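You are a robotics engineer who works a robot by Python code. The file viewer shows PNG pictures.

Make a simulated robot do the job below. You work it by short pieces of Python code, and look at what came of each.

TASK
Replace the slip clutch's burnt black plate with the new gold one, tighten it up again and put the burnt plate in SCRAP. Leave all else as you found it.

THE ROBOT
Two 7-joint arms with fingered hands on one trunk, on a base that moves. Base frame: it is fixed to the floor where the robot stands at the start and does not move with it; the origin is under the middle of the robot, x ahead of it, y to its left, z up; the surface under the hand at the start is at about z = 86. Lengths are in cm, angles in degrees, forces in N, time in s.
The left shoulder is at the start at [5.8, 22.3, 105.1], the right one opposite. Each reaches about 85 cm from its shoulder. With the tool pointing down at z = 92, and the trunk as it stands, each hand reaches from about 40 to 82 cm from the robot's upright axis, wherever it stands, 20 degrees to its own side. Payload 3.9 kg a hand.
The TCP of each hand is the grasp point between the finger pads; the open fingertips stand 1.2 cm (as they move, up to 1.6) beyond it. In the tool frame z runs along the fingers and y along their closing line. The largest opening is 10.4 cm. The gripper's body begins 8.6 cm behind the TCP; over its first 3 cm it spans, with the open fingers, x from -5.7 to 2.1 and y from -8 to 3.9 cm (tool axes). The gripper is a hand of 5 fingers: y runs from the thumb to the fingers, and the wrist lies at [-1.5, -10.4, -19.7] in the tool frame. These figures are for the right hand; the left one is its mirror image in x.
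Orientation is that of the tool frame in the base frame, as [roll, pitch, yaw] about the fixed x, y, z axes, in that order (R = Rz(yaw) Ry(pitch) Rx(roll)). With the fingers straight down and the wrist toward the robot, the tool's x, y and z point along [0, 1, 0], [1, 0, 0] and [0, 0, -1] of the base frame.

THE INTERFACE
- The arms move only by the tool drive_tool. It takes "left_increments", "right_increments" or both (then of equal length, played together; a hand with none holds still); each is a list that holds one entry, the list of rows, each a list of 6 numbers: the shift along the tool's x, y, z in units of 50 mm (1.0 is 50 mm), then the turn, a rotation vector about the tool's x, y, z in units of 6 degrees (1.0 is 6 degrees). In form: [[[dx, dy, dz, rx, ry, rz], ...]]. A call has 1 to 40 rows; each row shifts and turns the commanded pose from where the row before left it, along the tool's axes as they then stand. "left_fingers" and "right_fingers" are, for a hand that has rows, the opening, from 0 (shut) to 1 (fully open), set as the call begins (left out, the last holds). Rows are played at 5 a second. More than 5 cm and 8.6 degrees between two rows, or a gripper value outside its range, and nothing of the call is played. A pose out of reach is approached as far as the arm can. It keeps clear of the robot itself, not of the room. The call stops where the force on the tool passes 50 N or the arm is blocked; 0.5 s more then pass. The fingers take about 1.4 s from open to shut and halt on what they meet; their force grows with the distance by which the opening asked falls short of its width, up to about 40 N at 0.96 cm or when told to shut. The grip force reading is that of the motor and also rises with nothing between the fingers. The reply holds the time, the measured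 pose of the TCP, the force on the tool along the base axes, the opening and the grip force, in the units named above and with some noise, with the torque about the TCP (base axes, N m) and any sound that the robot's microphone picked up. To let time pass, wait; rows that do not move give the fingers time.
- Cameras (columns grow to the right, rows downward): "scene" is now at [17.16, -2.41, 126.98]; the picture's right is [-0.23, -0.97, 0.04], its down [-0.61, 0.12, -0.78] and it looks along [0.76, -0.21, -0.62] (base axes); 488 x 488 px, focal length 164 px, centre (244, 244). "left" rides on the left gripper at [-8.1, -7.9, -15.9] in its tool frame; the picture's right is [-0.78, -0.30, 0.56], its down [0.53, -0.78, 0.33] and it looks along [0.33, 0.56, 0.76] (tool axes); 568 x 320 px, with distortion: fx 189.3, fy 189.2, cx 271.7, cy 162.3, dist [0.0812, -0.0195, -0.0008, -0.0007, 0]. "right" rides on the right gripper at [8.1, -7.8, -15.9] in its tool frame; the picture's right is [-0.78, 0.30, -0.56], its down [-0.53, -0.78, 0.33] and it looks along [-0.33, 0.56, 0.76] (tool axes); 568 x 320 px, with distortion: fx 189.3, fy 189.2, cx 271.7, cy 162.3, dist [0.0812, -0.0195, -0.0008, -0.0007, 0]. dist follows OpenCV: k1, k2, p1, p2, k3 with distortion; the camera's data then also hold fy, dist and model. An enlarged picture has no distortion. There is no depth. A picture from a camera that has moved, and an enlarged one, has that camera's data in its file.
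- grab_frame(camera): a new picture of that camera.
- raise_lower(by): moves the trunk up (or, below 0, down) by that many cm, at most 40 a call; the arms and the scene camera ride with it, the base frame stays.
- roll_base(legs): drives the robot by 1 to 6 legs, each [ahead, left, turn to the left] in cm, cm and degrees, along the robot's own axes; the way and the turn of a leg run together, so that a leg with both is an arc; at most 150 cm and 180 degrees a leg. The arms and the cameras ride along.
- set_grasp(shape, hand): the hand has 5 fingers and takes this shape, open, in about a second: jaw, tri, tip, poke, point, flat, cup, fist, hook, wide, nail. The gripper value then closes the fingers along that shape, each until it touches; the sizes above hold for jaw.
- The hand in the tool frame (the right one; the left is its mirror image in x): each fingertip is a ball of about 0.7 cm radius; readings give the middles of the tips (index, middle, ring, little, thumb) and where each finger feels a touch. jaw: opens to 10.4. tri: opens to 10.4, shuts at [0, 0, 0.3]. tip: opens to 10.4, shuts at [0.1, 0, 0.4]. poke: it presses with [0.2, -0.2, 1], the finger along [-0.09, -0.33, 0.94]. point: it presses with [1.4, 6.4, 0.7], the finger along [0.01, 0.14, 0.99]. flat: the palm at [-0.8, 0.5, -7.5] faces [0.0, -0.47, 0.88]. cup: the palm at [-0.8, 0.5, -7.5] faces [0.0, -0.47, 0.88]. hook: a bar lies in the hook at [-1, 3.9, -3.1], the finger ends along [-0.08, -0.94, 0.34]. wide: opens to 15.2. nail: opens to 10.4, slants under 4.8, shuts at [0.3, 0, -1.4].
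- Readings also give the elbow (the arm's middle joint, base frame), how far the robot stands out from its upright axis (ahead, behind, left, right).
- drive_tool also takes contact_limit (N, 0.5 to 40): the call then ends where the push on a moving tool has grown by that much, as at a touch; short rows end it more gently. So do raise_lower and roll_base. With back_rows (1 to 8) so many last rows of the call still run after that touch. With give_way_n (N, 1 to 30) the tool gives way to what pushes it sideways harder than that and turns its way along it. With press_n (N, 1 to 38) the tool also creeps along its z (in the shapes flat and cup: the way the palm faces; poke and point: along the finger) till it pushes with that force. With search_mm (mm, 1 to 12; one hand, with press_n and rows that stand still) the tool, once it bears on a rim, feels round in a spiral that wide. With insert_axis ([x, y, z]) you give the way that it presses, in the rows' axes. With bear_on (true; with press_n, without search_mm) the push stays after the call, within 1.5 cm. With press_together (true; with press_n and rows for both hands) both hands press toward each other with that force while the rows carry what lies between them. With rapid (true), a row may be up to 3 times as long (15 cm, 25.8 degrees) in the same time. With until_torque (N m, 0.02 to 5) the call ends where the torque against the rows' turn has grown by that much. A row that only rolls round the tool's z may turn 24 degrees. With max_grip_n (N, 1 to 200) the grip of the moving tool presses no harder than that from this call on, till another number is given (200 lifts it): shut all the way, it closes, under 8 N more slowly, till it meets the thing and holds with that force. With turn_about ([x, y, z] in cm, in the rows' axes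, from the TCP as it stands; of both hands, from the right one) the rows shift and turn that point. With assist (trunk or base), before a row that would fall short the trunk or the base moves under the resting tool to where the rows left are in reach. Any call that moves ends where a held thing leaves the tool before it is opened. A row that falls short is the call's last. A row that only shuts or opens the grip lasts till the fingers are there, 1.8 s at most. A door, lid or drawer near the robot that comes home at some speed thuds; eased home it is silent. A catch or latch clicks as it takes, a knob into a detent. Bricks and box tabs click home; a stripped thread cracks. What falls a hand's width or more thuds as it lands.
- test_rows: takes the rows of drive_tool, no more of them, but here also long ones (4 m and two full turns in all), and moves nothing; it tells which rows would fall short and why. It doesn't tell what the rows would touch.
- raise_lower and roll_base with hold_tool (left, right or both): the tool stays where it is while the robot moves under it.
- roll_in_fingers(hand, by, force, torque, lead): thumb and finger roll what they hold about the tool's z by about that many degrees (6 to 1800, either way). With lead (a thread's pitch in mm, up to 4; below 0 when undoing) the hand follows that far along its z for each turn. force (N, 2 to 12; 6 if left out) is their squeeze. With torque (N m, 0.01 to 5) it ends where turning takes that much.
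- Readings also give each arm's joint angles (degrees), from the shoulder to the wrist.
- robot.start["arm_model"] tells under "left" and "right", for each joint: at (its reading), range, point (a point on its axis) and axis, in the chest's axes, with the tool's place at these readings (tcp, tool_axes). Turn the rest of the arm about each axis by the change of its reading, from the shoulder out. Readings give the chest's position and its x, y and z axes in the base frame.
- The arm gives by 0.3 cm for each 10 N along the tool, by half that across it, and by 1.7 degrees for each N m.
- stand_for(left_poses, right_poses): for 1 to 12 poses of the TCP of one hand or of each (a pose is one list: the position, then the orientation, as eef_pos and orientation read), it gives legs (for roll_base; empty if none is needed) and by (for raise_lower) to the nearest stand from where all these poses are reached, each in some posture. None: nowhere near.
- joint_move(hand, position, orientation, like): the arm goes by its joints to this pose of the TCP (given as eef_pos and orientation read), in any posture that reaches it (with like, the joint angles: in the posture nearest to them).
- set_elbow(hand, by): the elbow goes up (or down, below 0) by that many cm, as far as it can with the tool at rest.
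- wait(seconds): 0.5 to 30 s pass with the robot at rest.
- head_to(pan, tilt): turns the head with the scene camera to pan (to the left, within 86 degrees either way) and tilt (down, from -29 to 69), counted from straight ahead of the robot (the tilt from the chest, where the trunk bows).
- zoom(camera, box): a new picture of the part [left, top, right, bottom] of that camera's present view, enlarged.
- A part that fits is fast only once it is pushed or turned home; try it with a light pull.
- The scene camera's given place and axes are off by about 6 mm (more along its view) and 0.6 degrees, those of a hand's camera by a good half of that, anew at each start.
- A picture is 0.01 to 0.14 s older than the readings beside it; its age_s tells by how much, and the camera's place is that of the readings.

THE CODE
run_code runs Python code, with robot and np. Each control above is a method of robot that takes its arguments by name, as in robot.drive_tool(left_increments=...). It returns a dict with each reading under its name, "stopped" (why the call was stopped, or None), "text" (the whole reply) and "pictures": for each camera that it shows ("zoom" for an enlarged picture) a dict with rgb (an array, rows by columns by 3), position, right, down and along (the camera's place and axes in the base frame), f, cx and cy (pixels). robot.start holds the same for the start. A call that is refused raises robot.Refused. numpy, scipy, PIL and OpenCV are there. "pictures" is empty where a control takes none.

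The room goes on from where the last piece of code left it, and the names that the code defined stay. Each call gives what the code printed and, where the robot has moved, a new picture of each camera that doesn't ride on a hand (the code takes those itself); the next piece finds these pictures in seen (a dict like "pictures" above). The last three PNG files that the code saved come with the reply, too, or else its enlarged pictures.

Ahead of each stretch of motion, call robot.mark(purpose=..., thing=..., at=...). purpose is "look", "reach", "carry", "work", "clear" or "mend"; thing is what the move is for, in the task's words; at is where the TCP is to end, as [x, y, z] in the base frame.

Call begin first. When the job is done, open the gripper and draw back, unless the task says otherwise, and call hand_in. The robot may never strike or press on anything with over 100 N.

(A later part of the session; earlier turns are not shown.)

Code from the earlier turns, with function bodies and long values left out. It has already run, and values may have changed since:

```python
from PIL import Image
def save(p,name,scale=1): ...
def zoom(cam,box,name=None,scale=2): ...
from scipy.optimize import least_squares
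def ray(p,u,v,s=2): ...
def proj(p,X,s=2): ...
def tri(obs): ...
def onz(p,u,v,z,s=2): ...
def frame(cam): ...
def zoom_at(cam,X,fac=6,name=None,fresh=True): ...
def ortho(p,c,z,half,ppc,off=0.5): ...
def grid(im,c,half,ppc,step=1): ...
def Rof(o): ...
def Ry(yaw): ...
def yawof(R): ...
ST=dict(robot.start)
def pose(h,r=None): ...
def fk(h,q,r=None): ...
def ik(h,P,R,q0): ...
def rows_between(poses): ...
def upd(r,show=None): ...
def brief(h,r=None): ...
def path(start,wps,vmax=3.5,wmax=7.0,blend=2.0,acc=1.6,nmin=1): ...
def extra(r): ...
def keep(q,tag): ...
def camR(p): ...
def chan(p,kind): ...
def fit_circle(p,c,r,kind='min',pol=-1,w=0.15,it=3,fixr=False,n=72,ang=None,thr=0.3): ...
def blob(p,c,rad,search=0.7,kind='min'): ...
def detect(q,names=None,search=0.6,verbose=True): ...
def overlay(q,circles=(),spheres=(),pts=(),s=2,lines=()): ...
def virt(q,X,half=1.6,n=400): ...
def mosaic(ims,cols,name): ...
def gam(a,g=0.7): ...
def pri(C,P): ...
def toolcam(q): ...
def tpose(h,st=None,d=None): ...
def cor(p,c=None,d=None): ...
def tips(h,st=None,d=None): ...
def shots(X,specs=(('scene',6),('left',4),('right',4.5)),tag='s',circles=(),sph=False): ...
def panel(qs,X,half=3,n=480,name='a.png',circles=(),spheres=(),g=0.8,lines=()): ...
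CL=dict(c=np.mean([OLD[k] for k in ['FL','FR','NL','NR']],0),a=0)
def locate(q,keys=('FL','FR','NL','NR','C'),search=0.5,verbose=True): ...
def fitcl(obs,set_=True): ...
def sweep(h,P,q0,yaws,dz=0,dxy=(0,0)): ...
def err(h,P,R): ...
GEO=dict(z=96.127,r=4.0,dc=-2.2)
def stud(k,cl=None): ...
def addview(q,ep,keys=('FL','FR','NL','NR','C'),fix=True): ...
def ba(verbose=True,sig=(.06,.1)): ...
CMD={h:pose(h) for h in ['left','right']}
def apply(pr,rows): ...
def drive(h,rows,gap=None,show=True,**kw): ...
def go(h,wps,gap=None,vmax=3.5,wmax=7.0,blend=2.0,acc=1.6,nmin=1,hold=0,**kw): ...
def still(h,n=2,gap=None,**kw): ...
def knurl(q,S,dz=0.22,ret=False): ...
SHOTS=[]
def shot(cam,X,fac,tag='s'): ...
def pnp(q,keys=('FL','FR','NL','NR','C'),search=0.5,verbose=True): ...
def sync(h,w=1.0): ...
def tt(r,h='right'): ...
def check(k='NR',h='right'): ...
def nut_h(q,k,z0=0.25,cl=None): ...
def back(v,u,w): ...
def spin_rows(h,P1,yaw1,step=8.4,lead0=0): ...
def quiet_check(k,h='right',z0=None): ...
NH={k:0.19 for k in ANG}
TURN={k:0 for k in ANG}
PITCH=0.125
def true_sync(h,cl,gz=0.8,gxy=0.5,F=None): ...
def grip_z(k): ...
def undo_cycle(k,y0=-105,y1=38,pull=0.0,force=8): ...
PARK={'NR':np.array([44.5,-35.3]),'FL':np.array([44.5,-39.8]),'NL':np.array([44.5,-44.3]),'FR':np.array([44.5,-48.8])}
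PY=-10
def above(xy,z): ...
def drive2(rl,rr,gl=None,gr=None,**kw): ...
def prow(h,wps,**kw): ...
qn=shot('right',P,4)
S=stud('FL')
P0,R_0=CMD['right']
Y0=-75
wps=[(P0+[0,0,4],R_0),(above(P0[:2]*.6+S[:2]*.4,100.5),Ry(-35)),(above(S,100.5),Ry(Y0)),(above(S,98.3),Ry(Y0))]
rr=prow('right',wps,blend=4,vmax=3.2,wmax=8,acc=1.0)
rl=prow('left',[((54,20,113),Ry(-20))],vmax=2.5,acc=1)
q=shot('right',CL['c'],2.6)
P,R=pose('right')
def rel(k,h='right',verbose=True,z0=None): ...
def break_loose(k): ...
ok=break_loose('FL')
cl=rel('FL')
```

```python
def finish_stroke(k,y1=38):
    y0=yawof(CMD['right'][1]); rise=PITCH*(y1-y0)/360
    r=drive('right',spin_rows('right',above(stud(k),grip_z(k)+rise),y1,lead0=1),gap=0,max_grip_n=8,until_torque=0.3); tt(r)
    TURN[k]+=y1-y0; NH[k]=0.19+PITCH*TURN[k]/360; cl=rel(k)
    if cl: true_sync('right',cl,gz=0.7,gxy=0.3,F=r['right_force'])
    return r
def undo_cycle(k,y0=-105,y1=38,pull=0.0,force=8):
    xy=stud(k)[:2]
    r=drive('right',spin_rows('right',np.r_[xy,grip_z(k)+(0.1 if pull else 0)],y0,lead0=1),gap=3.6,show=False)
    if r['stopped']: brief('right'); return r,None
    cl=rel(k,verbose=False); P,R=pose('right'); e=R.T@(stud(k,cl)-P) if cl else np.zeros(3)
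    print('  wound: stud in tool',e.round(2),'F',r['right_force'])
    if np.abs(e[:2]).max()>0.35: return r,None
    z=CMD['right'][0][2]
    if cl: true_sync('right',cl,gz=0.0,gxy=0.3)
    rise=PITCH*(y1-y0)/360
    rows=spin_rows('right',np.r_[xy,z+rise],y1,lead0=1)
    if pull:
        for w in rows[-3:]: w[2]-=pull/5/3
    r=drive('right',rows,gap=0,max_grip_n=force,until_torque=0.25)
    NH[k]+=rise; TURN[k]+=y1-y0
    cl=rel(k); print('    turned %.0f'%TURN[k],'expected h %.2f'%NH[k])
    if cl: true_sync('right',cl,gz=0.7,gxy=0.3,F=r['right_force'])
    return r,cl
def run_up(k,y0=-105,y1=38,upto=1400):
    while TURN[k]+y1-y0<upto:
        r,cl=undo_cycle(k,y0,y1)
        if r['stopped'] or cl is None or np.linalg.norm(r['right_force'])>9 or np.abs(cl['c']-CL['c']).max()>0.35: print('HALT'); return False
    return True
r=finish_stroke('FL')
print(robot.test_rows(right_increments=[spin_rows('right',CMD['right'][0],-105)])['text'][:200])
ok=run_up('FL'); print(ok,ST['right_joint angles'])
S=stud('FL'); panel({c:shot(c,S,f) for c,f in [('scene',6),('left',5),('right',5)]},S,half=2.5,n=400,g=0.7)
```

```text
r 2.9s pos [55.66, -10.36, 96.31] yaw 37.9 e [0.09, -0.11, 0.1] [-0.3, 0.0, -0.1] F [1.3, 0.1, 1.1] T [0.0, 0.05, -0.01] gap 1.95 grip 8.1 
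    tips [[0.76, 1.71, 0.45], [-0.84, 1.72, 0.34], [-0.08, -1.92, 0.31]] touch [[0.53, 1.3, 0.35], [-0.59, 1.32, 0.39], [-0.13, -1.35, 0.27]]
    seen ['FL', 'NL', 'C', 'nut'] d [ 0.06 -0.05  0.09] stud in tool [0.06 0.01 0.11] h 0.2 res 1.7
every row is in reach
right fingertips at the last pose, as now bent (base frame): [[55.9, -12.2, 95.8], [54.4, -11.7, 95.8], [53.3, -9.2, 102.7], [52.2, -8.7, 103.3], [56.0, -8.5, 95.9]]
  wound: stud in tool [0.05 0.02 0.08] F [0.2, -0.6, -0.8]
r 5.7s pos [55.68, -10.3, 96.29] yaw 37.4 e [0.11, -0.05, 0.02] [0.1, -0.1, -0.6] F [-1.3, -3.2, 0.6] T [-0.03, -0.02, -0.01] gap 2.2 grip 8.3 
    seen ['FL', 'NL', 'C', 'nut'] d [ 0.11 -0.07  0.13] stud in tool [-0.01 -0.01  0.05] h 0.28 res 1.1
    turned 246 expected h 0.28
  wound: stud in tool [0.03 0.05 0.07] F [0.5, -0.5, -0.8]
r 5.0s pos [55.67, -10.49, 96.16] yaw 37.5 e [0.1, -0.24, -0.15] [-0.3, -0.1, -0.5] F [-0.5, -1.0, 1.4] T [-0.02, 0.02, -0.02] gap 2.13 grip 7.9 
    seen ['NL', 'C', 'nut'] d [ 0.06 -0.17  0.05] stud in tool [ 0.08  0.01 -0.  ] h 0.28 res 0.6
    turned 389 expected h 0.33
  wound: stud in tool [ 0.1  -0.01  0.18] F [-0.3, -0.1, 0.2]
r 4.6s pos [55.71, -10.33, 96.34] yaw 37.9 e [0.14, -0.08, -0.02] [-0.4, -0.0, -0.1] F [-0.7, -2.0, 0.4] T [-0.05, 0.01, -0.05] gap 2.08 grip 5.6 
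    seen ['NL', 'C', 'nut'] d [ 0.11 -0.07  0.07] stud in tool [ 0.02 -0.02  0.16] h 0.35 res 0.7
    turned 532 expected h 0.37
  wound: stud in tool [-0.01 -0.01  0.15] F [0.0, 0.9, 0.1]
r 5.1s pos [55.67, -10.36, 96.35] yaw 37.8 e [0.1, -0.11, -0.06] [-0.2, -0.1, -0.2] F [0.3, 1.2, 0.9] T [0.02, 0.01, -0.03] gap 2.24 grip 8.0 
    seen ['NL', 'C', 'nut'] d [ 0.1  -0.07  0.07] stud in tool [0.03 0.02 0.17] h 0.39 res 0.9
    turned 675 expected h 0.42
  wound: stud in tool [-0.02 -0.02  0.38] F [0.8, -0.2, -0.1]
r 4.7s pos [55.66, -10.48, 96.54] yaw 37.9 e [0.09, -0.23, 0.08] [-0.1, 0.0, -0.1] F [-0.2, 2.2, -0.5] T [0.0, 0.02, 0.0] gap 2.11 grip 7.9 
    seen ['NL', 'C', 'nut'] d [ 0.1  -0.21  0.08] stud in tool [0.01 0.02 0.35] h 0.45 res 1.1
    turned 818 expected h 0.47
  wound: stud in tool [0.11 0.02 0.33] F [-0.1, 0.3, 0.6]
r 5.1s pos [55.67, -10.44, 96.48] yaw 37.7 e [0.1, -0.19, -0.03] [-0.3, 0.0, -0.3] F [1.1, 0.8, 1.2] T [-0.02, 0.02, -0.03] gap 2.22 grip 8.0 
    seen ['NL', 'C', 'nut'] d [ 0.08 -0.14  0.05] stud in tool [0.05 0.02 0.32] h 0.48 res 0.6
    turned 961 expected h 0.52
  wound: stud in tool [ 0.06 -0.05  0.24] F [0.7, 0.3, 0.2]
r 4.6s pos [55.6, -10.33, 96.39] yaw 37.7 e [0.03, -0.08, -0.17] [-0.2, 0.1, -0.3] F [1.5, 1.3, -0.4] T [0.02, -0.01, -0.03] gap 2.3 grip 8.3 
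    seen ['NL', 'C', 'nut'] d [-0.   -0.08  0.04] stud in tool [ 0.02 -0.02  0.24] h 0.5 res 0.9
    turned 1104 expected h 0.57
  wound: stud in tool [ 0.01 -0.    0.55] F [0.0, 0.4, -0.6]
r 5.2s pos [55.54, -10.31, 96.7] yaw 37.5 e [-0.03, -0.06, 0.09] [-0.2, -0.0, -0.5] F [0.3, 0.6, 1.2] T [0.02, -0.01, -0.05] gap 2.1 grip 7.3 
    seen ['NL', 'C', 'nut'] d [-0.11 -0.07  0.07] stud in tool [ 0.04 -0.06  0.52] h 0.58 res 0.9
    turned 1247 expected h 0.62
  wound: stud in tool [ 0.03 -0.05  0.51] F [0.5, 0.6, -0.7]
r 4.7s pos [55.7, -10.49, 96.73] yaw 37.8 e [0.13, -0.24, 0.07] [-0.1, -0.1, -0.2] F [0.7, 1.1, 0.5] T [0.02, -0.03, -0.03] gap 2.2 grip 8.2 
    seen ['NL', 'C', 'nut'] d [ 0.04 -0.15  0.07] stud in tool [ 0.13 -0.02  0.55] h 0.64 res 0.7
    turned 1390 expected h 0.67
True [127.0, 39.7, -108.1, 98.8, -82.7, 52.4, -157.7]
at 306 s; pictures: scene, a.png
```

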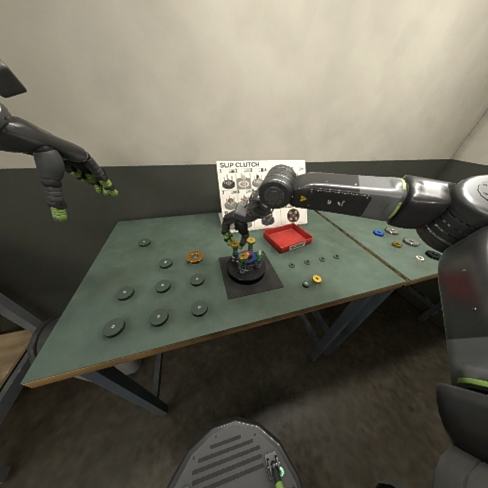

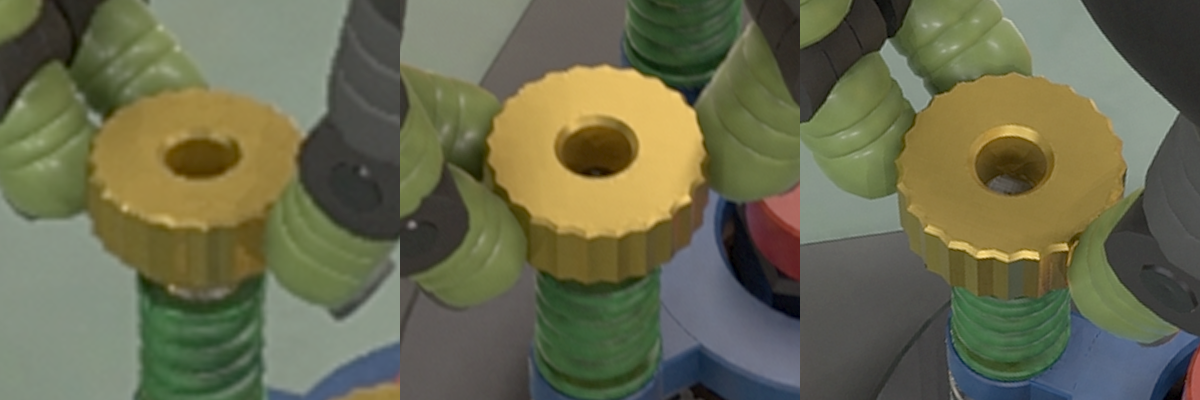

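```python
def take_off(k,y0=-105,y1=38,n=2):
    for i in range(n):
        r,cl=undo_cycle(k,y0,y1,pull=0.4); tt(r)
        if r['stopped'] or cl is None: return False
        if r['right_force'][2]>-2.5 and (cl['h'] is None or cl['h']>NH[k]+0.12): return True
    return False
ok=take_off('FL'); print(ok)
S=stud('FL'); panel({c:shot(c,S,f) for c,f in [('scene',6),('left',5),('right',5)]},S,half=2.5,n=400,g=0.7)
```

```text
wound: stud in tool [ 0.07 -0.06  0.63] F [-0.6, 0.0, 0.5]
r 5.1s pos [55.65, -10.38, 97.13] yaw 37.7 e [0.08, -0.13, -0.08] [0.2, 0.3, -0.3] F [0.6, 1.9, -1.0] T [0.01, -0.04, 0.01] gap 2.12 grip 8.1 
    seen ['NL', 'C', 'nut'] d [-0.01 -0.03  0.07] stud in tool [ 0.13 -0.01  0.95] h 1.01 res 4.8
    turned 1533 expected h 0.72
    tips [[0.89, 1.65, 0.41], [-0.98, 1.65, 0.36], [0.08, -1.97, 0.29]] touch [[0.68, 1.24, 0.49], [-0.54, 1.25, 0.44], [0.0, -1.47, 0.31]]
True
at 316 s; pictures: scene, a.png
```

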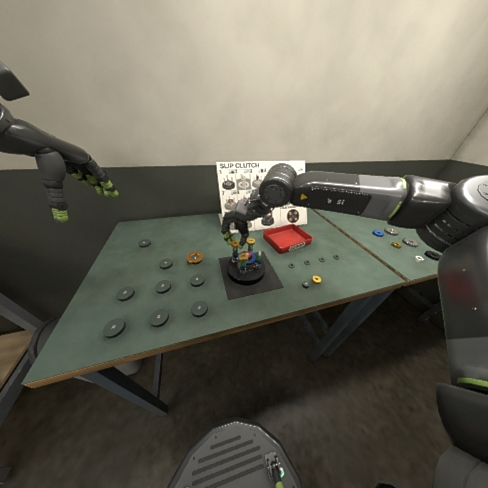

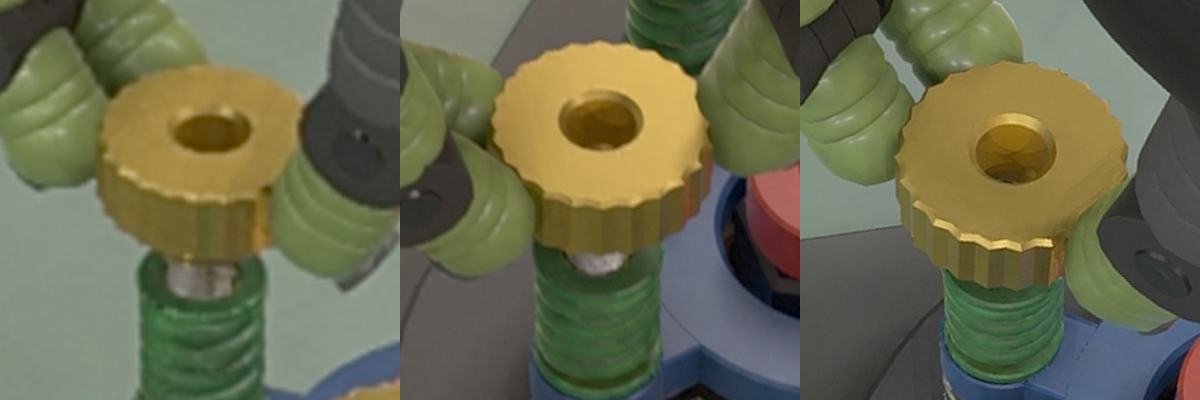

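```python
PARKED={}
def park_nut(k,label):
    pk=PARK[k]; P0,R_0=CMD['right']; NH[k]=9
    robot.mark(purpose='carry',thing=label,at=[pk[0],pk[1],87.3])
    mid=P0[:2]*.4+pk*.6
    wps=[(P0+[0,0,3.5],R_0),(above(mid,99.5),Ry(8)),(above(pk,92),Ry(PY)),(above(pk,87.9),Ry(PY))]
    r=go('right',wps,blend=3,vmax=3.2,acc=1.0)
    if r['stopped']: return False
    r=drive('right',[[0,0,0.15/5,0,0,0]]*7,contact_limit=2.5)
    print('contact' if r['stopped'] else 'NO CONTACT')
    if not r['stopped']: return False
    robot.mark(purpose='clear',thing=label,at=[pk[0],pk[1],90])
    r=drive('right',[[0.]*6],gap=3.7); P=pose('right')[0]; PARKED[k]=shot('right',P,4)
    return True
def reach_nut(k,label):
    S=stud(k); P0,R_0=CMD['right']
    robot.mark(purpose='reach',thing=label,at=[S[0],S[1],96.2])
    wps=[(P0+[0,0,4],R_0),(above(P0[:2]*.6+S[:2]*.4,100.5),Ry(-35)),(above(S,100.5),Ry(Y0)),(above(S,98.2),Ry(Y0))]
    r=go('right',wps,blend=4,vmax=3.2,wmax=8,acc=1.0)
    cl=rel(k); true_sync('right',cl,gz=.6,gxy=.7)
    r=go('right',[(above(S,97.4),Ry(Y0)),(above(S,GEO['z']+0.1),Ry(Y0))],vmax=1,acc=.7,blend=.5)
    cl=rel(k); true_sync('right',cl,gz=.5,gxy=.4); return cl
NH['NR']=9; PARKED['NR']=qn
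if park_nut('FL','far left thumb nut'):
    cl=reach_nut('NL','near left thumb nut of the slip clutch')
    mosaic([PARKED['FL']['rgb'],cl['q']['rgb']],2,'a.png')
```

```text
r 4.3s pos [44.39, -39.75, 88.06] yaw -10.2 e [-0.11, 0.05, 0.16] [-0.5, 0.2, -0.2] F [0.9, -1.3, 0.5] T [0.0, -0.01, -0.01] gap 2.19 grip 7.7 
r 2.0s pos [44.34, -39.79, 87.36] yaw -10.2 e [-0.16, 0.01, 0.51] [-0.4, 0.2, -0.2] F [0.4, 0.0, -0.3] T [0.01, -0.03, -0.02] gap 2.22 grip 8.0 STOP: stopped in row 7 (right hand): the force on the tool changed by as much as was asked; the commanded pose now lies on the row's line, as far along as the tool got
contact
r 1.6s pos [44.33, -39.8, 87.36] yaw -10.2 e [-0.01, -0.01, 0.0] [0.0, 0.0, 0.0] F [-0.01, 0.14, 0.19] T [-0.02, 0.03, 0.0] gap 3.68 grip 0.2 
r 4.2s pos [50.09, -11.61, 98.33] yaw -75.0 e [0.02, 0.01, 0.13] [0.1, 0.0, -0.0] F [-0.2, 0.0, -0.5] T [-0.02, -0.01, 0.01] gap 3.68 grip 0.1 
    seen ['FL', 'FR', 'C', 'nut'] d [0.04 0.04 0.04] stud in tool [ 0.03 -0.03  2.18] h 0.2 res 1.7
r 1.2s pos [50.11, -11.45, 96.3] yaw -75.0 e [0.04, 0.17, 0.09] [0.1, 0.0, -0.0] F [0.3, -0.3, 0.7] T [0.0, -0.01, -0.01] gap 3.68 grip 0.0 
    seen ['FL', 'FR', 'C', 'nut'] d [0.   0.07 0.04] stud in tool [-0.06  0.08  0.15] h 0.2 res 1.6
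at 329 s; pictures: scene, a.png
```

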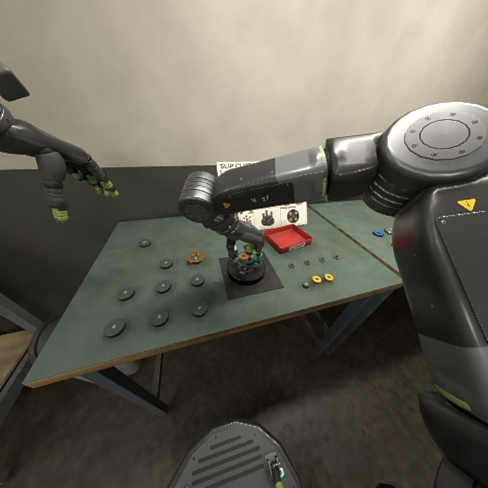

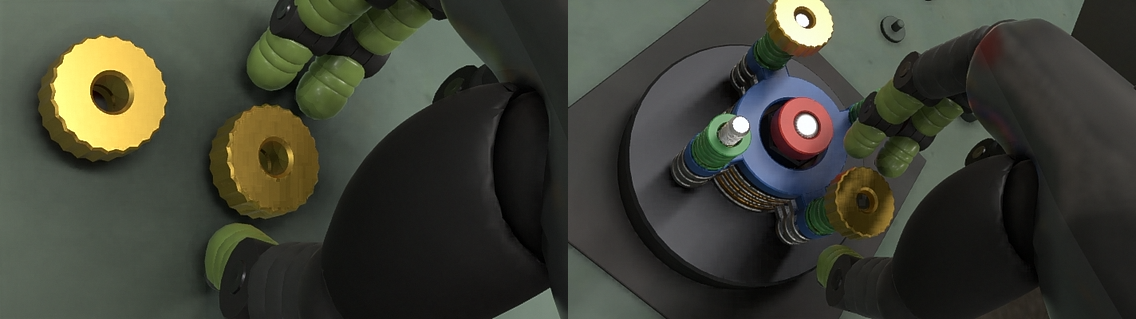

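```python
S=stud('NL'); robot.mark(purpose='work',thing='near left thumb nut of the slip clutch',at=[S[0],S[1],97.1])
ok=break_loose('NL'); print(ok)
if ok:
    r=finish_stroke('NL')
    print(robot.test_rows(right_increments=[spin_rows('right',CMD['right'][0],-105)])['text'][:60])
    ok=not r['stopped'] and run_up('NL'); print(ok,ST['right_joint angles'])
panel({c:shot(c,S,f) for c,f in [('scene',6),('left',5),('right',5)]},S,half=2.5,n=400,g=0.7)
```

```text
r 1.9s pos [50.13, -11.71, 96.23] yaw -75.0 e [0.06, -0.09, 0.02] [0.1, 0.0, -0.0] F [1.36, -0.22, 0.12] T [-0.02, -0.03, 0.01] gap 1.68 grip 25.5 
    tips [[0.98, 1.39, 0.42], [-0.92, 1.48, 0.42], [0.11, -1.6, 0.26]] touch [[0.78, 1.07, 0.37], [-0.76, 1.2, 0.39], [0.05, -1.41, 0.24]]
r 1.8s pos [49.99, -11.81, 96.22] yaw -47.5 e [-0.08, -0.19, 0.01] [-0.1, 0.0, -0.5] F [0.8, -3.6, -0.1] T [0.0, -0.03, -0.31] gap 1.7 grip 25.5 
    tips [[0.91, 1.57, 0.37], [-1.02, 1.31, 0.31], [0.41, -1.67, 0.23]] touch [[0.86, 1.2, 0.47], [-0.62, 1.04, 0.25], [0.44, -1.46, 0.23]]
r 1.1s pos [50.13, -11.78, 96.26] yaw -35.8 e [0.06, -0.16, 0.05] [0.2, -0.0, -0.8] F [0.1, -2.1, 0.6] T [-0.02, -0.02, -0.35] gap 1.7 grip 24.7 
    tips [[0.91, 1.48, 0.35], [-0.85, 1.34, 0.32], [0.18, -1.57, 0.15]] touch [[0.77, 1.11, 0.36], [-0.62, 1.06, 0.25], [0.14, -1.47, 0.18]]
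r 1.5s pos [50.19, -11.6, 96.23] yaw -23.0 e [0.12, 0.02, 0.02] [0.1, -0.4, -0.0] F [4.5, 0.0, 0.5] T [-0.01, 0.0, -0.01] gap 1.63 grip 25.3 
    tips [[0.91, 1.48, 0.35], [-0.8, 1.57, 0.34], [-0.43, -1.63, 0.16]] touch [[0.6, 1.12, 0.41], [-0.67, 1.19, 0.43], [-0.46, -1.42, 0.27]]
True
r 2.6s pos [50.2, -11.61, 96.28] yaw 37.6 e [0.13, 0.01, 0.08] [0.4, -0.5, -0.4] F [3.3, 1.9, 0.6] T [0.02, -0.02, -0.1] gap 1.94 grip 7.8 
    tips [[0.84, 1.64, 0.39], [-0.96, 1.57, 0.38], [0.2, -1.83, 0.21]] touch [[0.62, 1.16, 0.43], [-0.62, 1.1, 0.4], [0.06, -1.41, 0.17]]
    seen ['NL'] d [ 0.03 -0.05  0.05] stud in tool [ 0.02 -0.12  0.12] h None res 0.0
every row is in reach
right fingertips at the last pose, as 
  wound: stud in tool [-0.03  0.03  0.15] F [-0.8, 0.0, 0.3]
r 5.2s pos [50.06, -11.71, 96.41] yaw 37.8 e [-0.01, -0.09, 0.14] [0.3, 0.1, -0.2] F [0.6, 1.9, 0.6] T [0.02, -0.01, -0.06] gap 2.12 grip 7.9 
    seen ['NL', 'nut'] d [ 0.07 -0.13  0.05] stud in tool [-0.08  0.04  0.25] h 0.26 res 0.4
    turned 246 expected h 0.28
  wound: stud in tool [0.06 0.01 0.11] F [-0.3, 0.2, -0.6]
r 4.7s pos [50.01, -11.6, 96.32] yaw 37.9 e [-0.06, 0.02, 0.01] [0.0, -0.2, -0.1] F [0.0, 1.1, 0.1] T [0.04, -0.01, -0.06] gap 2.03 grip 8.0 
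    seen ['nut'] d [-0.08 -0.03  0.05] stud in tool [-0.02 -0.04  0.16] h None res 0.0
    turned 389 expected h 0.33
  wound: stud in tool [ 0.05 -0.02  0.27] F [0.6, -0.2, 0.0]
r 4.6s pos [50.12, -11.79, 96.4] yaw 38.2 e [0.05, -0.17, 0.04] [0.1, -0.3, 0.2] F [4.0, -0.1, 0.6] T [0.0, -0.02, 0.0] gap 2.12 grip 8.5 
    seen ['nut'] d [ 0.07 -0.13  0.05] stud in tool [0.02 0.04 0.24] h None res 0.0
    turned 532 expected h 0.37
  wound: stud in tool [0.01 0.03 0.13] F [-0.2, 0.5, 0.3]
r 4.6s pos [50.05, -11.8, 96.34] yaw 38.0 e [-0.02, -0.18, -0.07] [0.1, -0.0, -0.0] F [0.4, 0.5, -1.2] T [0.0, 0.01, 0.0] gap 2.25 grip 7.9 
    seen ['nut'] d [-0.03 -0.14  0.05] stud in tool [0.04 0.02 0.18] h None res 0.0
    turned 675 expected h 0.42
  wound: stud in tool [ 0.05 -0.01  0.16] F [0.0, -0.1, 0.3]
r 5.0s pos [50.17, -11.73, 96.26] yaw 37.8 e [0.1, -0.11, -0.2] [0.5, 0.0, -0.2] F [1.7, 1.1, 0.4] T [-0.01, 0.04, -0.06] gap 2.02 grip 7.7 
    seen ['nut'] d [-0.05 -0.07  0.05] stud in tool [ 0.12 -0.09  0.1 ] h None res 0.0
    turned 818 expected h 0.47
  wound: stud in tool [ 0.09 -0.01  0.34] F [-0.2, 0.7, 1.0]
r 5.8s pos [50.19, -11.72, 96.49] yaw 37.8 e [0.12, -0.1, -0.02] [0.3, -0.0, -0.2] F [0.1, -1.8, 2.5] T [0.01, -0.02, 0.01] gap 2.1 grip 7.8 
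    seen ['nut'] d [ 0.05 -0.15  0.05] stud in tool [ 0.01 -0.09  0.33] h None res 0.0
    turned 961 expected h 0.52
  wound: stud in tool [-0.02  0.09  0.47] F [-0.2, -0.4, -1.0]
r 5.0s pos [50.3, -11.78, 96.67] yaw 38.3 e [0.23, -0.16, 0.11] [0.1, 0.2, 0.3] F [-2.0, 1.4, -0.3] T [0.01, 0.0, -0.03] gap 2.32 grip 8.1 
    seen ['nut'] d [ 0.23 -0.19  0.05] stud in tool [-0.02 -0.02  0.51] h None res 0.0
    turned 1104 expected h 0.57
  wound: stud in tool [0.01 0.   0.47] F [0.4, -0.5, 0.2]
r 5.5s pos [50.33, -11.75, 96.67] yaw 37.6 e [0.26, -0.13, 0.06] [0.0, -0.0, -0.4] F [0.3, -0.4, 0.3] T [-0.03, 0.0, -0.05] gap 2.04 grip 8.0 
rel: nothing seen
    turned 1247 expected h 0.62
HALT
False [131.5, 46.2, -110.9, 111.7, -85.6, 51.8, -150.6]
at 420 s; pictures: scene, a.png
```

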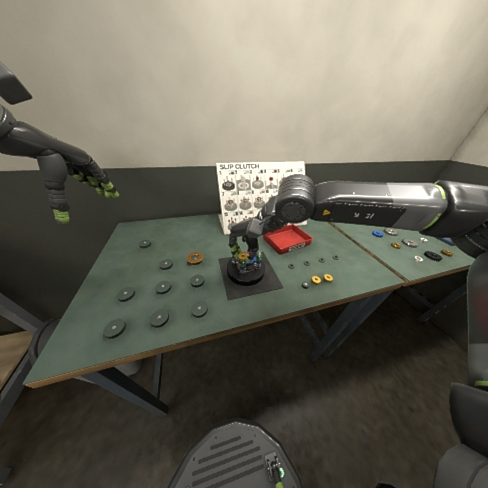

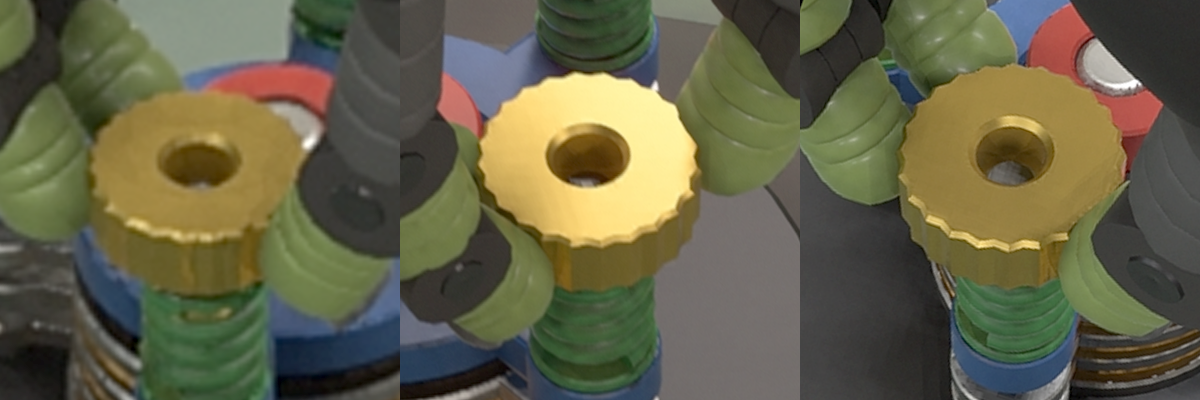

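```python
def scene_h(k,cam='scene'):
    S=stud(k); q=shot(cam,S,6); p=cor(q); best=None
    for z0 in (0.2,0.5,0.8,1.1):
        f=fit_circle(p,S+[0,0,z0],1.375,kind='R',w=0.25,ang=np.degrees(np.arctan2(*(S-p['position'])[1::-1]))+np.linspace(-80,80,80),fixr=True)
        if f is None: continue
        o=p['position']; dd=f[0]-o; t=((S-o)[:2]@dd[:2])/(dd[:2]@dd[:2]); X=o+t*dd
        c=(f[2],round(float(X[2]-S[2]),2),round(float(np.linalg.norm((X-S)[:2])),2))
        if c[2]<0.3 and (best is None or c[0]>best[0]): best=c
    return best
print(scene_h('NL'),scene_h('FR'),scene_h('NL','left'))
_rel=rel
def rel(k,h='right',verbose=True):
    c=_rel(k,h,verbose)
    return c if c is not None else dict(c=CL['c']+[0.05,-0.1,0.05],a=CL['a'],h=None,q=SHOTS[-1])
def take_off(k,y0=-105,y1=38,n=2):
    for i in range(n):
        r,cl=undo_cycle(k,y0,y1,pull=0.4); tt(r)
        if r['stopped'] or cl is None: return False
        sh=scene_h(k); print('scene h',sh); hh=cl['h'] if cl['h'] is not None else (sh[1] if sh else None)
        if hh is None: return None
        if r['right_force'][2]>-2.5 and hh>NH[k]+0.12: return True
        if r['right_force'][2]>-2.5: return None
    return False
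ok=run_up('NL') and take_off('NL'); print(ok)
panel({c:shot(c,S,f) for c,f in [('scene',6),('left',5),('right',5)]},S,half=2.5,n=400,g=0.7)
```

```text
(0.5125, 0.62, 0.03) (0.4125, 1.04, 0.01) (0.725, 0.83, 0.15)
  wound: stud in tool [-0.04  0.    0.48] F [0.9, -0.4, 0.0]
r 4.9s pos [50.1, -11.66, 96.57] yaw 38.2 e [0.03, -0.04, -0.09] [0.1, 0.2, 0.2] F [-2.6, 1.7, -0.3] T [0.02, 0.02, -0.03] gap 2.19 grip 7.9 
    seen ['nut'] d [-0.03 -0.08  0.05] stud in tool [ 0.01 -0.07  0.41] h None res 0.0
    turned 1390 expected h 0.67
  wound: stud in tool [ 0.05 -0.03  0.7 ] F [-0.3, -0.6, 0.3]
r 4.8s pos [50.11, -11.7, 96.95] yaw 38.0 e [0.04, -0.08, -0.26] [-0.1, 0.2, -0.0] F [-0.3, -0.7, -6.4] T [-0.02, 0.04, -0.01] gap 2.15 grip 8.4 
rel: nothing seen
    turned 1533 expected h 0.72
    tips [[0.94, 1.74, 0.34], [-0.83, 1.68, 0.39], [0.14, -1.97, 0.36]] touch [[0.75, 1.16, 0.4], [-0.57, 1.36, 0.39], [-0.02, -1.38, 0.32]]
scene h (0.4875, 0.72, 0.03)
  wound: stud in tool [ 0.11 -0.02  0.74] F [0.6, 0.3, -1.2]
r 4.8s pos [50.12, -11.64, 97.18] yaw 37.8 e [0.05, -0.02, -0.08] [0.2, 0.1, -0.2] F [1.0, -0.2, -1.1] T [0.01, 0.03, 0.01] gap 2.18 grip 8.1 
    seen ['C', 'nut'] d [-0.03 -0.03  0.04] stud in tool [ 0.04 -0.07  1.03] h 1.13 res 4.7
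    turned 1676 expected h 0.77
    tips [[0.92, 1.75, 0.45], [-0.88, 1.73, 0.27], [0.03, -1.91, 0.31]] touch [[0.65, 1.17, 0.4], [-0.6, 1.24, 0.28], [-0.09, -1.4, 0.38]]
scene h (0.5625, 1.13, 0.01)
True
at 451 s; pictures: scene, a.png
```

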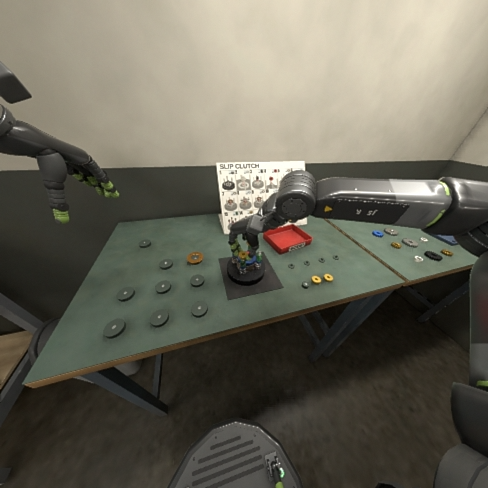

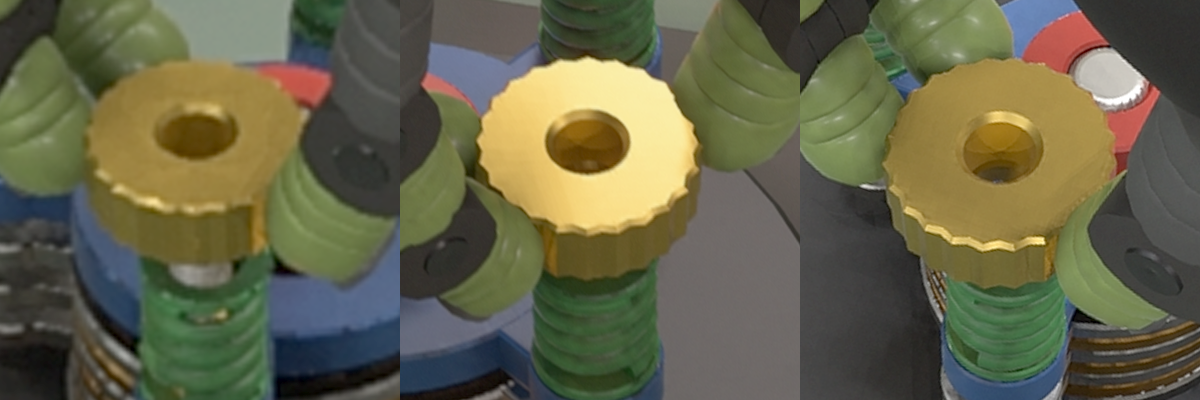

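```python
if park_nut('NL','near left thumb nut'):
    cl=reach_nut('FR','far right thumb nut of the slip clutch')
    mosaic([PARKED['NL']['rgb'],cl['q']['rgb']],2,'a.png')
    save(shot('scene',CL['c']-[0,0,2],6),'b.png',1.6)
```

```text
r 4.2s pos [44.47, -44.34, 87.81] yaw -10.1 e [-0.03, -0.04, -0.09] [0.3, -0.2, -0.1] F [0.3, 0.1, -0.6] T [-0.02, 0.0, -0.03] gap 2.3 grip 8.3 
r 1.6s pos [44.36, -44.31, 87.34] yaw -10.1 e [-0.14, -0.01, 0.49] [0.3, -0.2, -0.1] F [-1.4, 0.0, 1.4] T [-0.02, -0.01, 0.02] gap 2.34 grip 8.3 STOP: stopped in row 6 (right hand): the force on the tool changed by as much as was asked; the commanded pose now lies on the row's line, as far along as the tool got
contact
r 1.6s pos [44.22, -44.33, 87.32] yaw -10.1 e [-0.14, -0.02, -0.02] [0.0, 0.1, 0.0] F [-0.05, -0.3, 0.45] T [0.01, 0.0, 0.0] gap 3.64 grip 0.1 
r 4.4s pos [57.12, -15.55, 98.17] yaw -74.8 e [0.18, 0.2, -0.03] [0.0, 0.2, 0.2] F [-0.9, 0.4, -0.2] T [0.0, 0.01, 0.03] gap 3.68 grip 0.2 
    seen ['FR', 'NL', 'nut'] d [ 0.01 -0.01 -0.05] stud in tool [-0.22  0.16  2.12] h 0.16 res 0.8
r 1.2s pos [57.06, -15.82, 96.31] yaw -74.9 e [0.12, -0.07, 0.1] [-0.0, 0.4, 0.1] F [-0.1, 0.5, -0.5] T [0.0, 0.0, 0.0] gap 3.68 grip 0.2 
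    seen ['nut'] d [ 0.03 -0.09  0.05] stud in tool [-0.1  -0.01  0.15] h None res 0.0
at 464 s; pictures: scene, a.png, b.png
```

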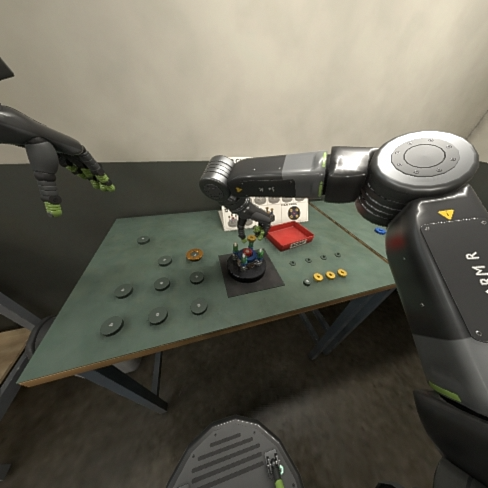

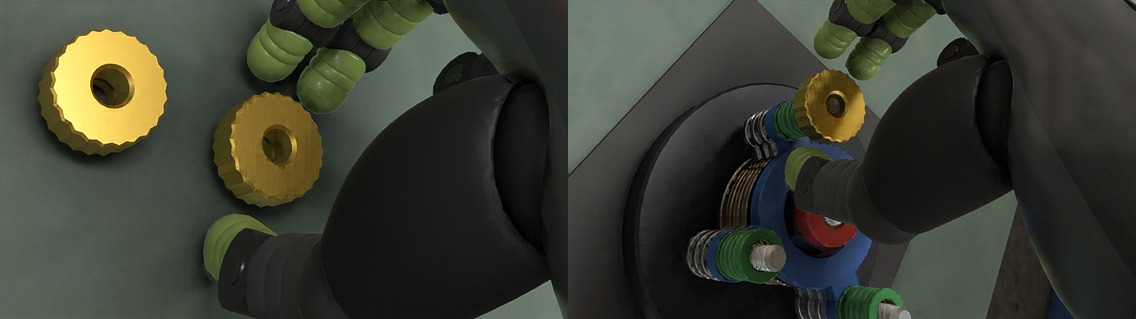

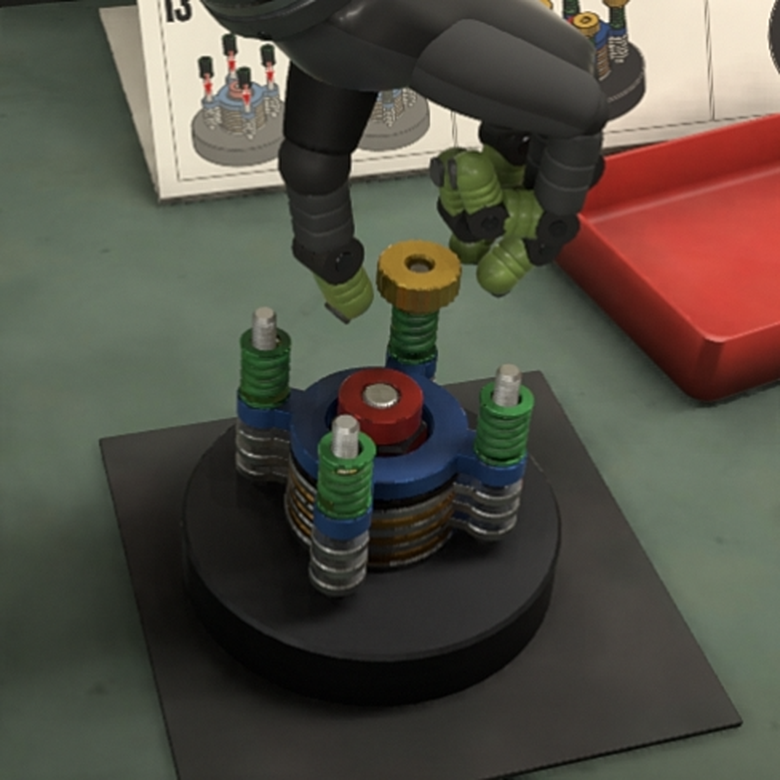

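```python
print(ST['chest position'],ST['chest axes'],ST['trunk travel left (down, up)'],ST['robot x, y, heading'])
QFR0={c:shot(c,stud('FR'),f) for c,f in [('scene',6),('left',5),('right',5)]}
S=stud('FR'); robot.mark(purpose='work',thing='far right thumb nut of the slip clutch',at=[S[0],S[1],97.1])
ok=break_loose('FR'); print(ok)
if ok:
    r=finish_stroke('FR')
    print(robot.test_rows(right_increments=[spin_rows('right',CMD['right'][0],-105)])['text'][:60])
    ok=not r['stopped'] and run_up('FR',upto=1470) and take_off('FR'); print(ok,ST['right_joint angles'])
panel({c:shot(c,S,f) for c,f in [('scene',6),('left',5),('right',5)]},S,half=2.5,n=400,g=0.7)
```

```text
[2.26, 0.11, 105.33] [[0.9852, -0.0001, -0.1716], [0.0, 1.0, -0.0008], [0.1716, 0.0008, 0.9852]] [-17.3, 21.8] [-0.24, 0.15, 0.0]
r 1.9s pos [57.05, -15.85, 96.28] yaw -75.0 e [0.11, -0.1, 0.07] [-0.1, 0.3, 0.0] F [0.43, 0.27, 0.2] T [-0.01, 0.0, 0.0] gap 1.79 grip 17.4 
    tips [[0.94, 1.52, 0.39], [-0.78, 1.58, 0.44], [0.1, -1.93, 0.31]] touch [[0.73, 1.17, 0.37], [-0.73, 1.22, 0.34], [0.01, -1.56, 0.26]]
r 1.8s pos [56.68, -16.09, 96.1] yaw -47.1 e [-0.26, -0.34, -0.11] [-0.1, 0.0, -0.1] F [-1.7, -0.6, 0.4] T [0.0, 0.0, -0.25] gap 1.76 grip 25.4 
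    tips [[0.84, 1.69, 0.36], [-0.96, 1.26, 0.29], [0.59, -1.8, 0.26]] touch [[0.67, 1.32, 0.39], [-0.73, 1.03, 0.3], [0.53, -1.25, 0.15]]
r 1.3s pos [56.96, -15.84, 96.08] yaw -35.4 e [0.02, -0.09, -0.13] [-0.3, -0.0, -0.4] F [3.5, 4.2, -0.2] T [-0.06, -0.06, -0.06] gap 1.69 grip 25.0 
    tips [[0.9, 1.46, 0.32], [-0.98, 1.63, 0.4], [-0.31, -1.66, 0.29]] touch [[0.74, 1.26, 0.42], [-0.81, 1.12, 0.4], [-0.32, -1.3, 0.25]]
r 1.4s pos [56.9, -15.93, 96.31] yaw -23.1 e [-0.04, -0.18, 0.1] [0.1, 0.2, -0.1] F [0.2, 0.6, -0.3] T [-0.04, 0.0, -0.01] gap 1.7 grip 24.7 
    tips [[1.13, 1.43, 0.41], [-0.82, 1.54, 0.35], [-0.14, -1.83, 0.21]] touch [[0.86, 1.19, 0.43], [-0.54, 1.25, 0.38], [-0.23, -1.29, 0.21]]
True
r 2.6s pos [57.09, -15.96, 96.24] yaw 38.2 e [0.15, -0.21, 0.04] [0.3, 0.2, 0.2] F [3.8, 0.5, 1.0] T [-0.02, 0.0, -0.07] gap 2.01 grip 8.5 
    tips [[0.88, 1.71, 0.42], [-0.87, 1.46, 0.29], [0.04, -1.83, 0.3]] touch [[0.63, 1.26, 0.39], [-0.64, 1.08, 0.38], [0.03, -1.37, 0.23]]
    seen ['FL', 'FR', 'NL', 'NR', 'C', 'nut'] d [ 0.06 -0.07  0.06] stud in tool [0.17 0.02 0.07] h 0.22 res 3.4
every row is in reach
right fingertips at the last pose, as 
  wound: stud in tool [ 0.08 -0.09  0.08] F [0.3, 0.2, 0.3]
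r 4.9s pos [57.12, -15.91, 96.28] yaw 38.2 e [0.18, -0.16, 0.01] [-0.0, -0.1, 0.2] F [3.8, 2.3, 0.1] T [0.02, -0.05, -0.04] gap 1.92 grip 7.7 
    seen ['FL', 'FR', 'NL', 'NR', 'C', 'nut'] d [ 0.14 -0.12  0.11] stud in tool [ 0.06 -0.01  0.06] h 0.3 res 3.2
    turned 246 expected h 0.28
  wound: stud in tool [ 0.03 -0.06  0.12] F [0.4, 0.0, 0.0]
r 4.7s pos [56.93, -15.96, 96.22] yaw 37.9 e [-0.01, -0.21, -0.09] [-0.2, -0.1, -0.1] F [3.4, 1.0, 1.6] T [-0.03, -0.04, -0.08] gap 1.91 grip 8.2 
    seen ['FL', 'NL', 'NR', 'C', 'nut'] d [-0.05 -0.17  0.02] stud in tool [ 0.06 -0.02  0.09] h 0.33 res 3.1
    turned 389 expected h 0.33
  wound: stud in tool [ 0.07 -0.05  0.14] F [-0.8, -0.2, 0.2]
r 4.7s pos [57.07, -15.89, 96.48] yaw 38.1 e [0.13, -0.14, 0.12] [0.0, 0.1, 0.1] F [2.1, 1.7, -0.2] T [0.02, -0.03, -0.03] gap 1.96 grip 8.0 
    seen ['FL', 'NL', 'NR', 'C', 'nut'] d [ 0.1  -0.11  0.08] stud in tool [ 0.04 -0.01  0.29] h 0.4 res 3.0
    turned 532 expected h 0.37
  wound: stud in tool [ 0.13 -0.07  0.14] F [-0.4, -0.2, 0.1]
r 5.4s pos [56.96, -15.98, 96.51] yaw 38.3 e [0.02, -0.23, 0.1] [0.1, -0.3, 0.3] F [4.2, 1.2, 0.9] T [0.02, -0.06, -0.01] gap 2.22 grip 7.9 
    seen ['FL', 'NL', 'NR', 'C', 'nut'] d [-0.08 -0.11  0.12] stud in tool [ 0.16 -0.01  0.28] h 0.47 res 3.2
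    turned 675 expected h 0.42
  wound: stud in tool [ 0.01 -0.07  0.16] F [0.0, 0.5, -0.3]
r 5.2s pos [56.93, -15.89, 96.4] yaw 38.1 e [-0.01, -0.14, -0.06] [0.2, 0.3, 0.1] F [1.7, 1.3, 1.1] T [0.01, -0.01, -0.01] gap 2.01 grip 7.6 
    seen ['FL', 'NL', 'NR', 'C', 'nut'] d [-0.04 -0.09  0.03] stud in tool [0.06 0.   0.26] h 0.48 res 3.4
    turned 818 expected h 0.47
  wound: stud in tool [-0.01 -0.07  0.28] F [-0.4, 0.1, -0.3]
r 4.6s pos [56.97, -15.86, 96.58] yaw 37.9 e [0.03, -0.11, 0.07] [0.2, -0.1, -0.1] F [0.8, 3.1, -0.8] T [-0.03, -0.03, -0.04] gap 2.06 grip 8.0 
    seen ['FL', 'NL', 'NR', 'C', 'nut'] d [ 0.02 -0.04  0.11] stud in tool [0.06 0.03 0.36] h 0.55 res 3.0
    turned 961 expected h 0.52
  wound: stud in tool [ 0.08 -0.05  0.33] F [-0.7, 0.5, 0.3]
r 4.6s pos [57.07, -15.97, 96.63] yaw 37.8 e [0.13, -0.22, 0.07] [0.1, -0.1, -0.2] F [3.1, -0.1, 0.0] T [-0.01, -0.05, 0.0] gap 2.04 grip 7.4 
    seen ['FL', 'NL', 'NR', 'C', 'nut'] d [ 0.   -0.14  0.12] stud in tool [ 0.14 -0.06  0.4 ] h 0.59 res 3.4
    turned 1104 expected h 0.57
  wound: stud in tool [-0.02 -0.04  0.33] F [-0.4, -0.6, -0.2]
r 5.0s pos [56.99, -15.96, 96.61] yaw 38.1 e [0.05, -0.21, -0.0] [-0.2, 0.1, 0.1] F [0.7, 1.5, 0.2] T [0.0, -0.01, -0.01] gap 2.1 grip 8.3 
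    seen ['FL', 'NL', 'NR', 'C', 'nut'] d [ 0.06 -0.16  0.09] stud in tool [0.04 0.03 0.41] h 0.65 res 2.9
    turned 1247 expected h 0.62
  wound: stud in tool [-0.   -0.03  0.39] F [0.5, 0.3, -0.6]
r 4.7s pos [56.99, -15.92, 96.67] yaw 38.4 e [0.05, -0.17, 0.01] [-0.0, -0.1, 0.4] F [-0.8, 3.4, 0.7] T [0.0, -0.03, -0.03] gap 1.94 grip 7.9 
    seen ['FL', 'NL', 'NR', 'C', 'nut'] d [ 0.03 -0.2   0.12] stud in tool [-0.01 -0.04  0.44] h 0.71 res 2.9
    turned 1390 expected h 0.67
  wound: stud in tool [ 0.03 -0.08  0.6 ] F [-0.2, 0.0, -0.1]
r 5.0s pos [56.86, -15.89, 97.06] yaw 38.1 e [-0.08, -0.14, -0.15] [0.0, 0.1, 0.1] F [1.1, 0.5, -0.6] T [0.0, 0.01, 0.02] gap 2.06 grip 7.8 
    seen ['FL', 'NL', 'NR', 'C', 'nut'] d [-0.03 -0.05  0.08] stud in tool [0.04 0.09 0.87] h 0.94 res 3.6
    turned 1533 expected h 0.72
    tips [[0.92, 1.66, 0.39], [-0.91, 1.71, 0.37], [-0.1, -1.85, 0.28]] touch [[0.59, 1.25, 0.44], [-0.66, 1.28, 0.43], [-0.04, -1.31, 0.31]]
scene h (0.7125, 0.94, 0.05)
True [129.1, 45.9, -107.6, 96.0, -76.6, 55.4, -168.8]
at 576 s; pictures: scene, a.png
```

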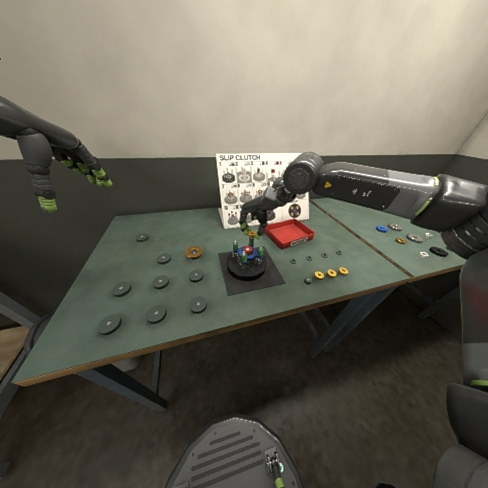

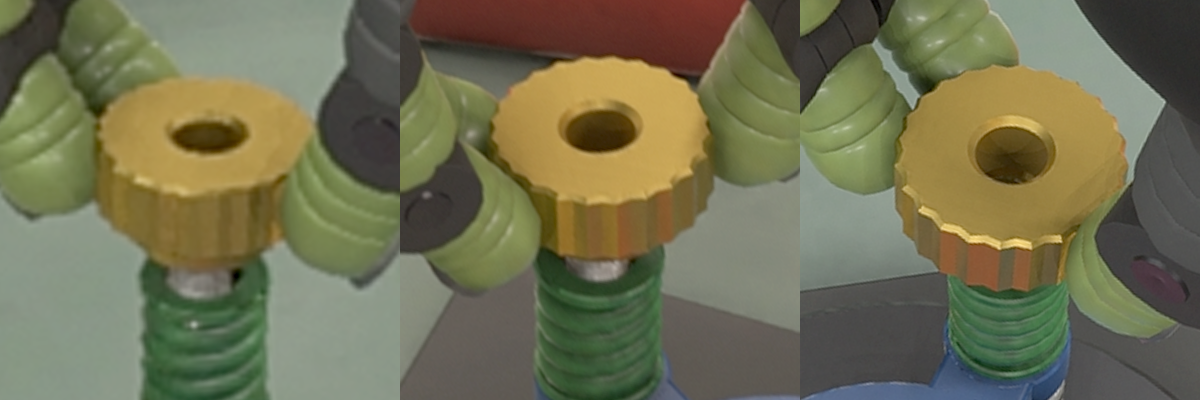

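```python
ok=park_nut('FR','far right thumb nut')
qsc=shot('scene',[49,-38,87],5); save(qsc,'a.png',2)
qp=shot('right',[52.3,-38,87],2.2); save(qp,'b.png',2)
qcl=shot('scene',CL['c']-[0,0,2.5],6); save(qcl,'c.png',2)
```

```text
r 4.6s pos [44.49, -48.84, 87.83] yaw -9.8 e [-0.01, -0.04, -0.07] [0.2, 0.4, 0.2] F [0.2, -0.6, -0.4] T [-0.03, 0.01, -0.02] gap 2.19 grip 5.6 
r 2.1s pos [44.43, -48.8, 87.46] yaw -9.8 e [-0.07, -0.0, 0.61] [0.2, 0.4, 0.2] F [-0.6, -1.0, 1.3] T [0.01, -0.02, -0.01] gap 1.91 grip 6.3 STOP: stopped in row 7 (right hand): the force on the tool changed by as much as was asked; the commanded pose now lies on the row's line, as far along as the tool got
contact
r 1.5s pos [44.39, -48.85, 87.31] yaw -9.8 e [-0.04, -0.05, -0.15] [0.0, 0.0, 0.0] F [-0.02, 0.12, 0.3] T [0.0, -0.02, 0.0] gap 3.42 grip 0.1
at 584 s; pictures: scene, a.png, b.png, c.png
```

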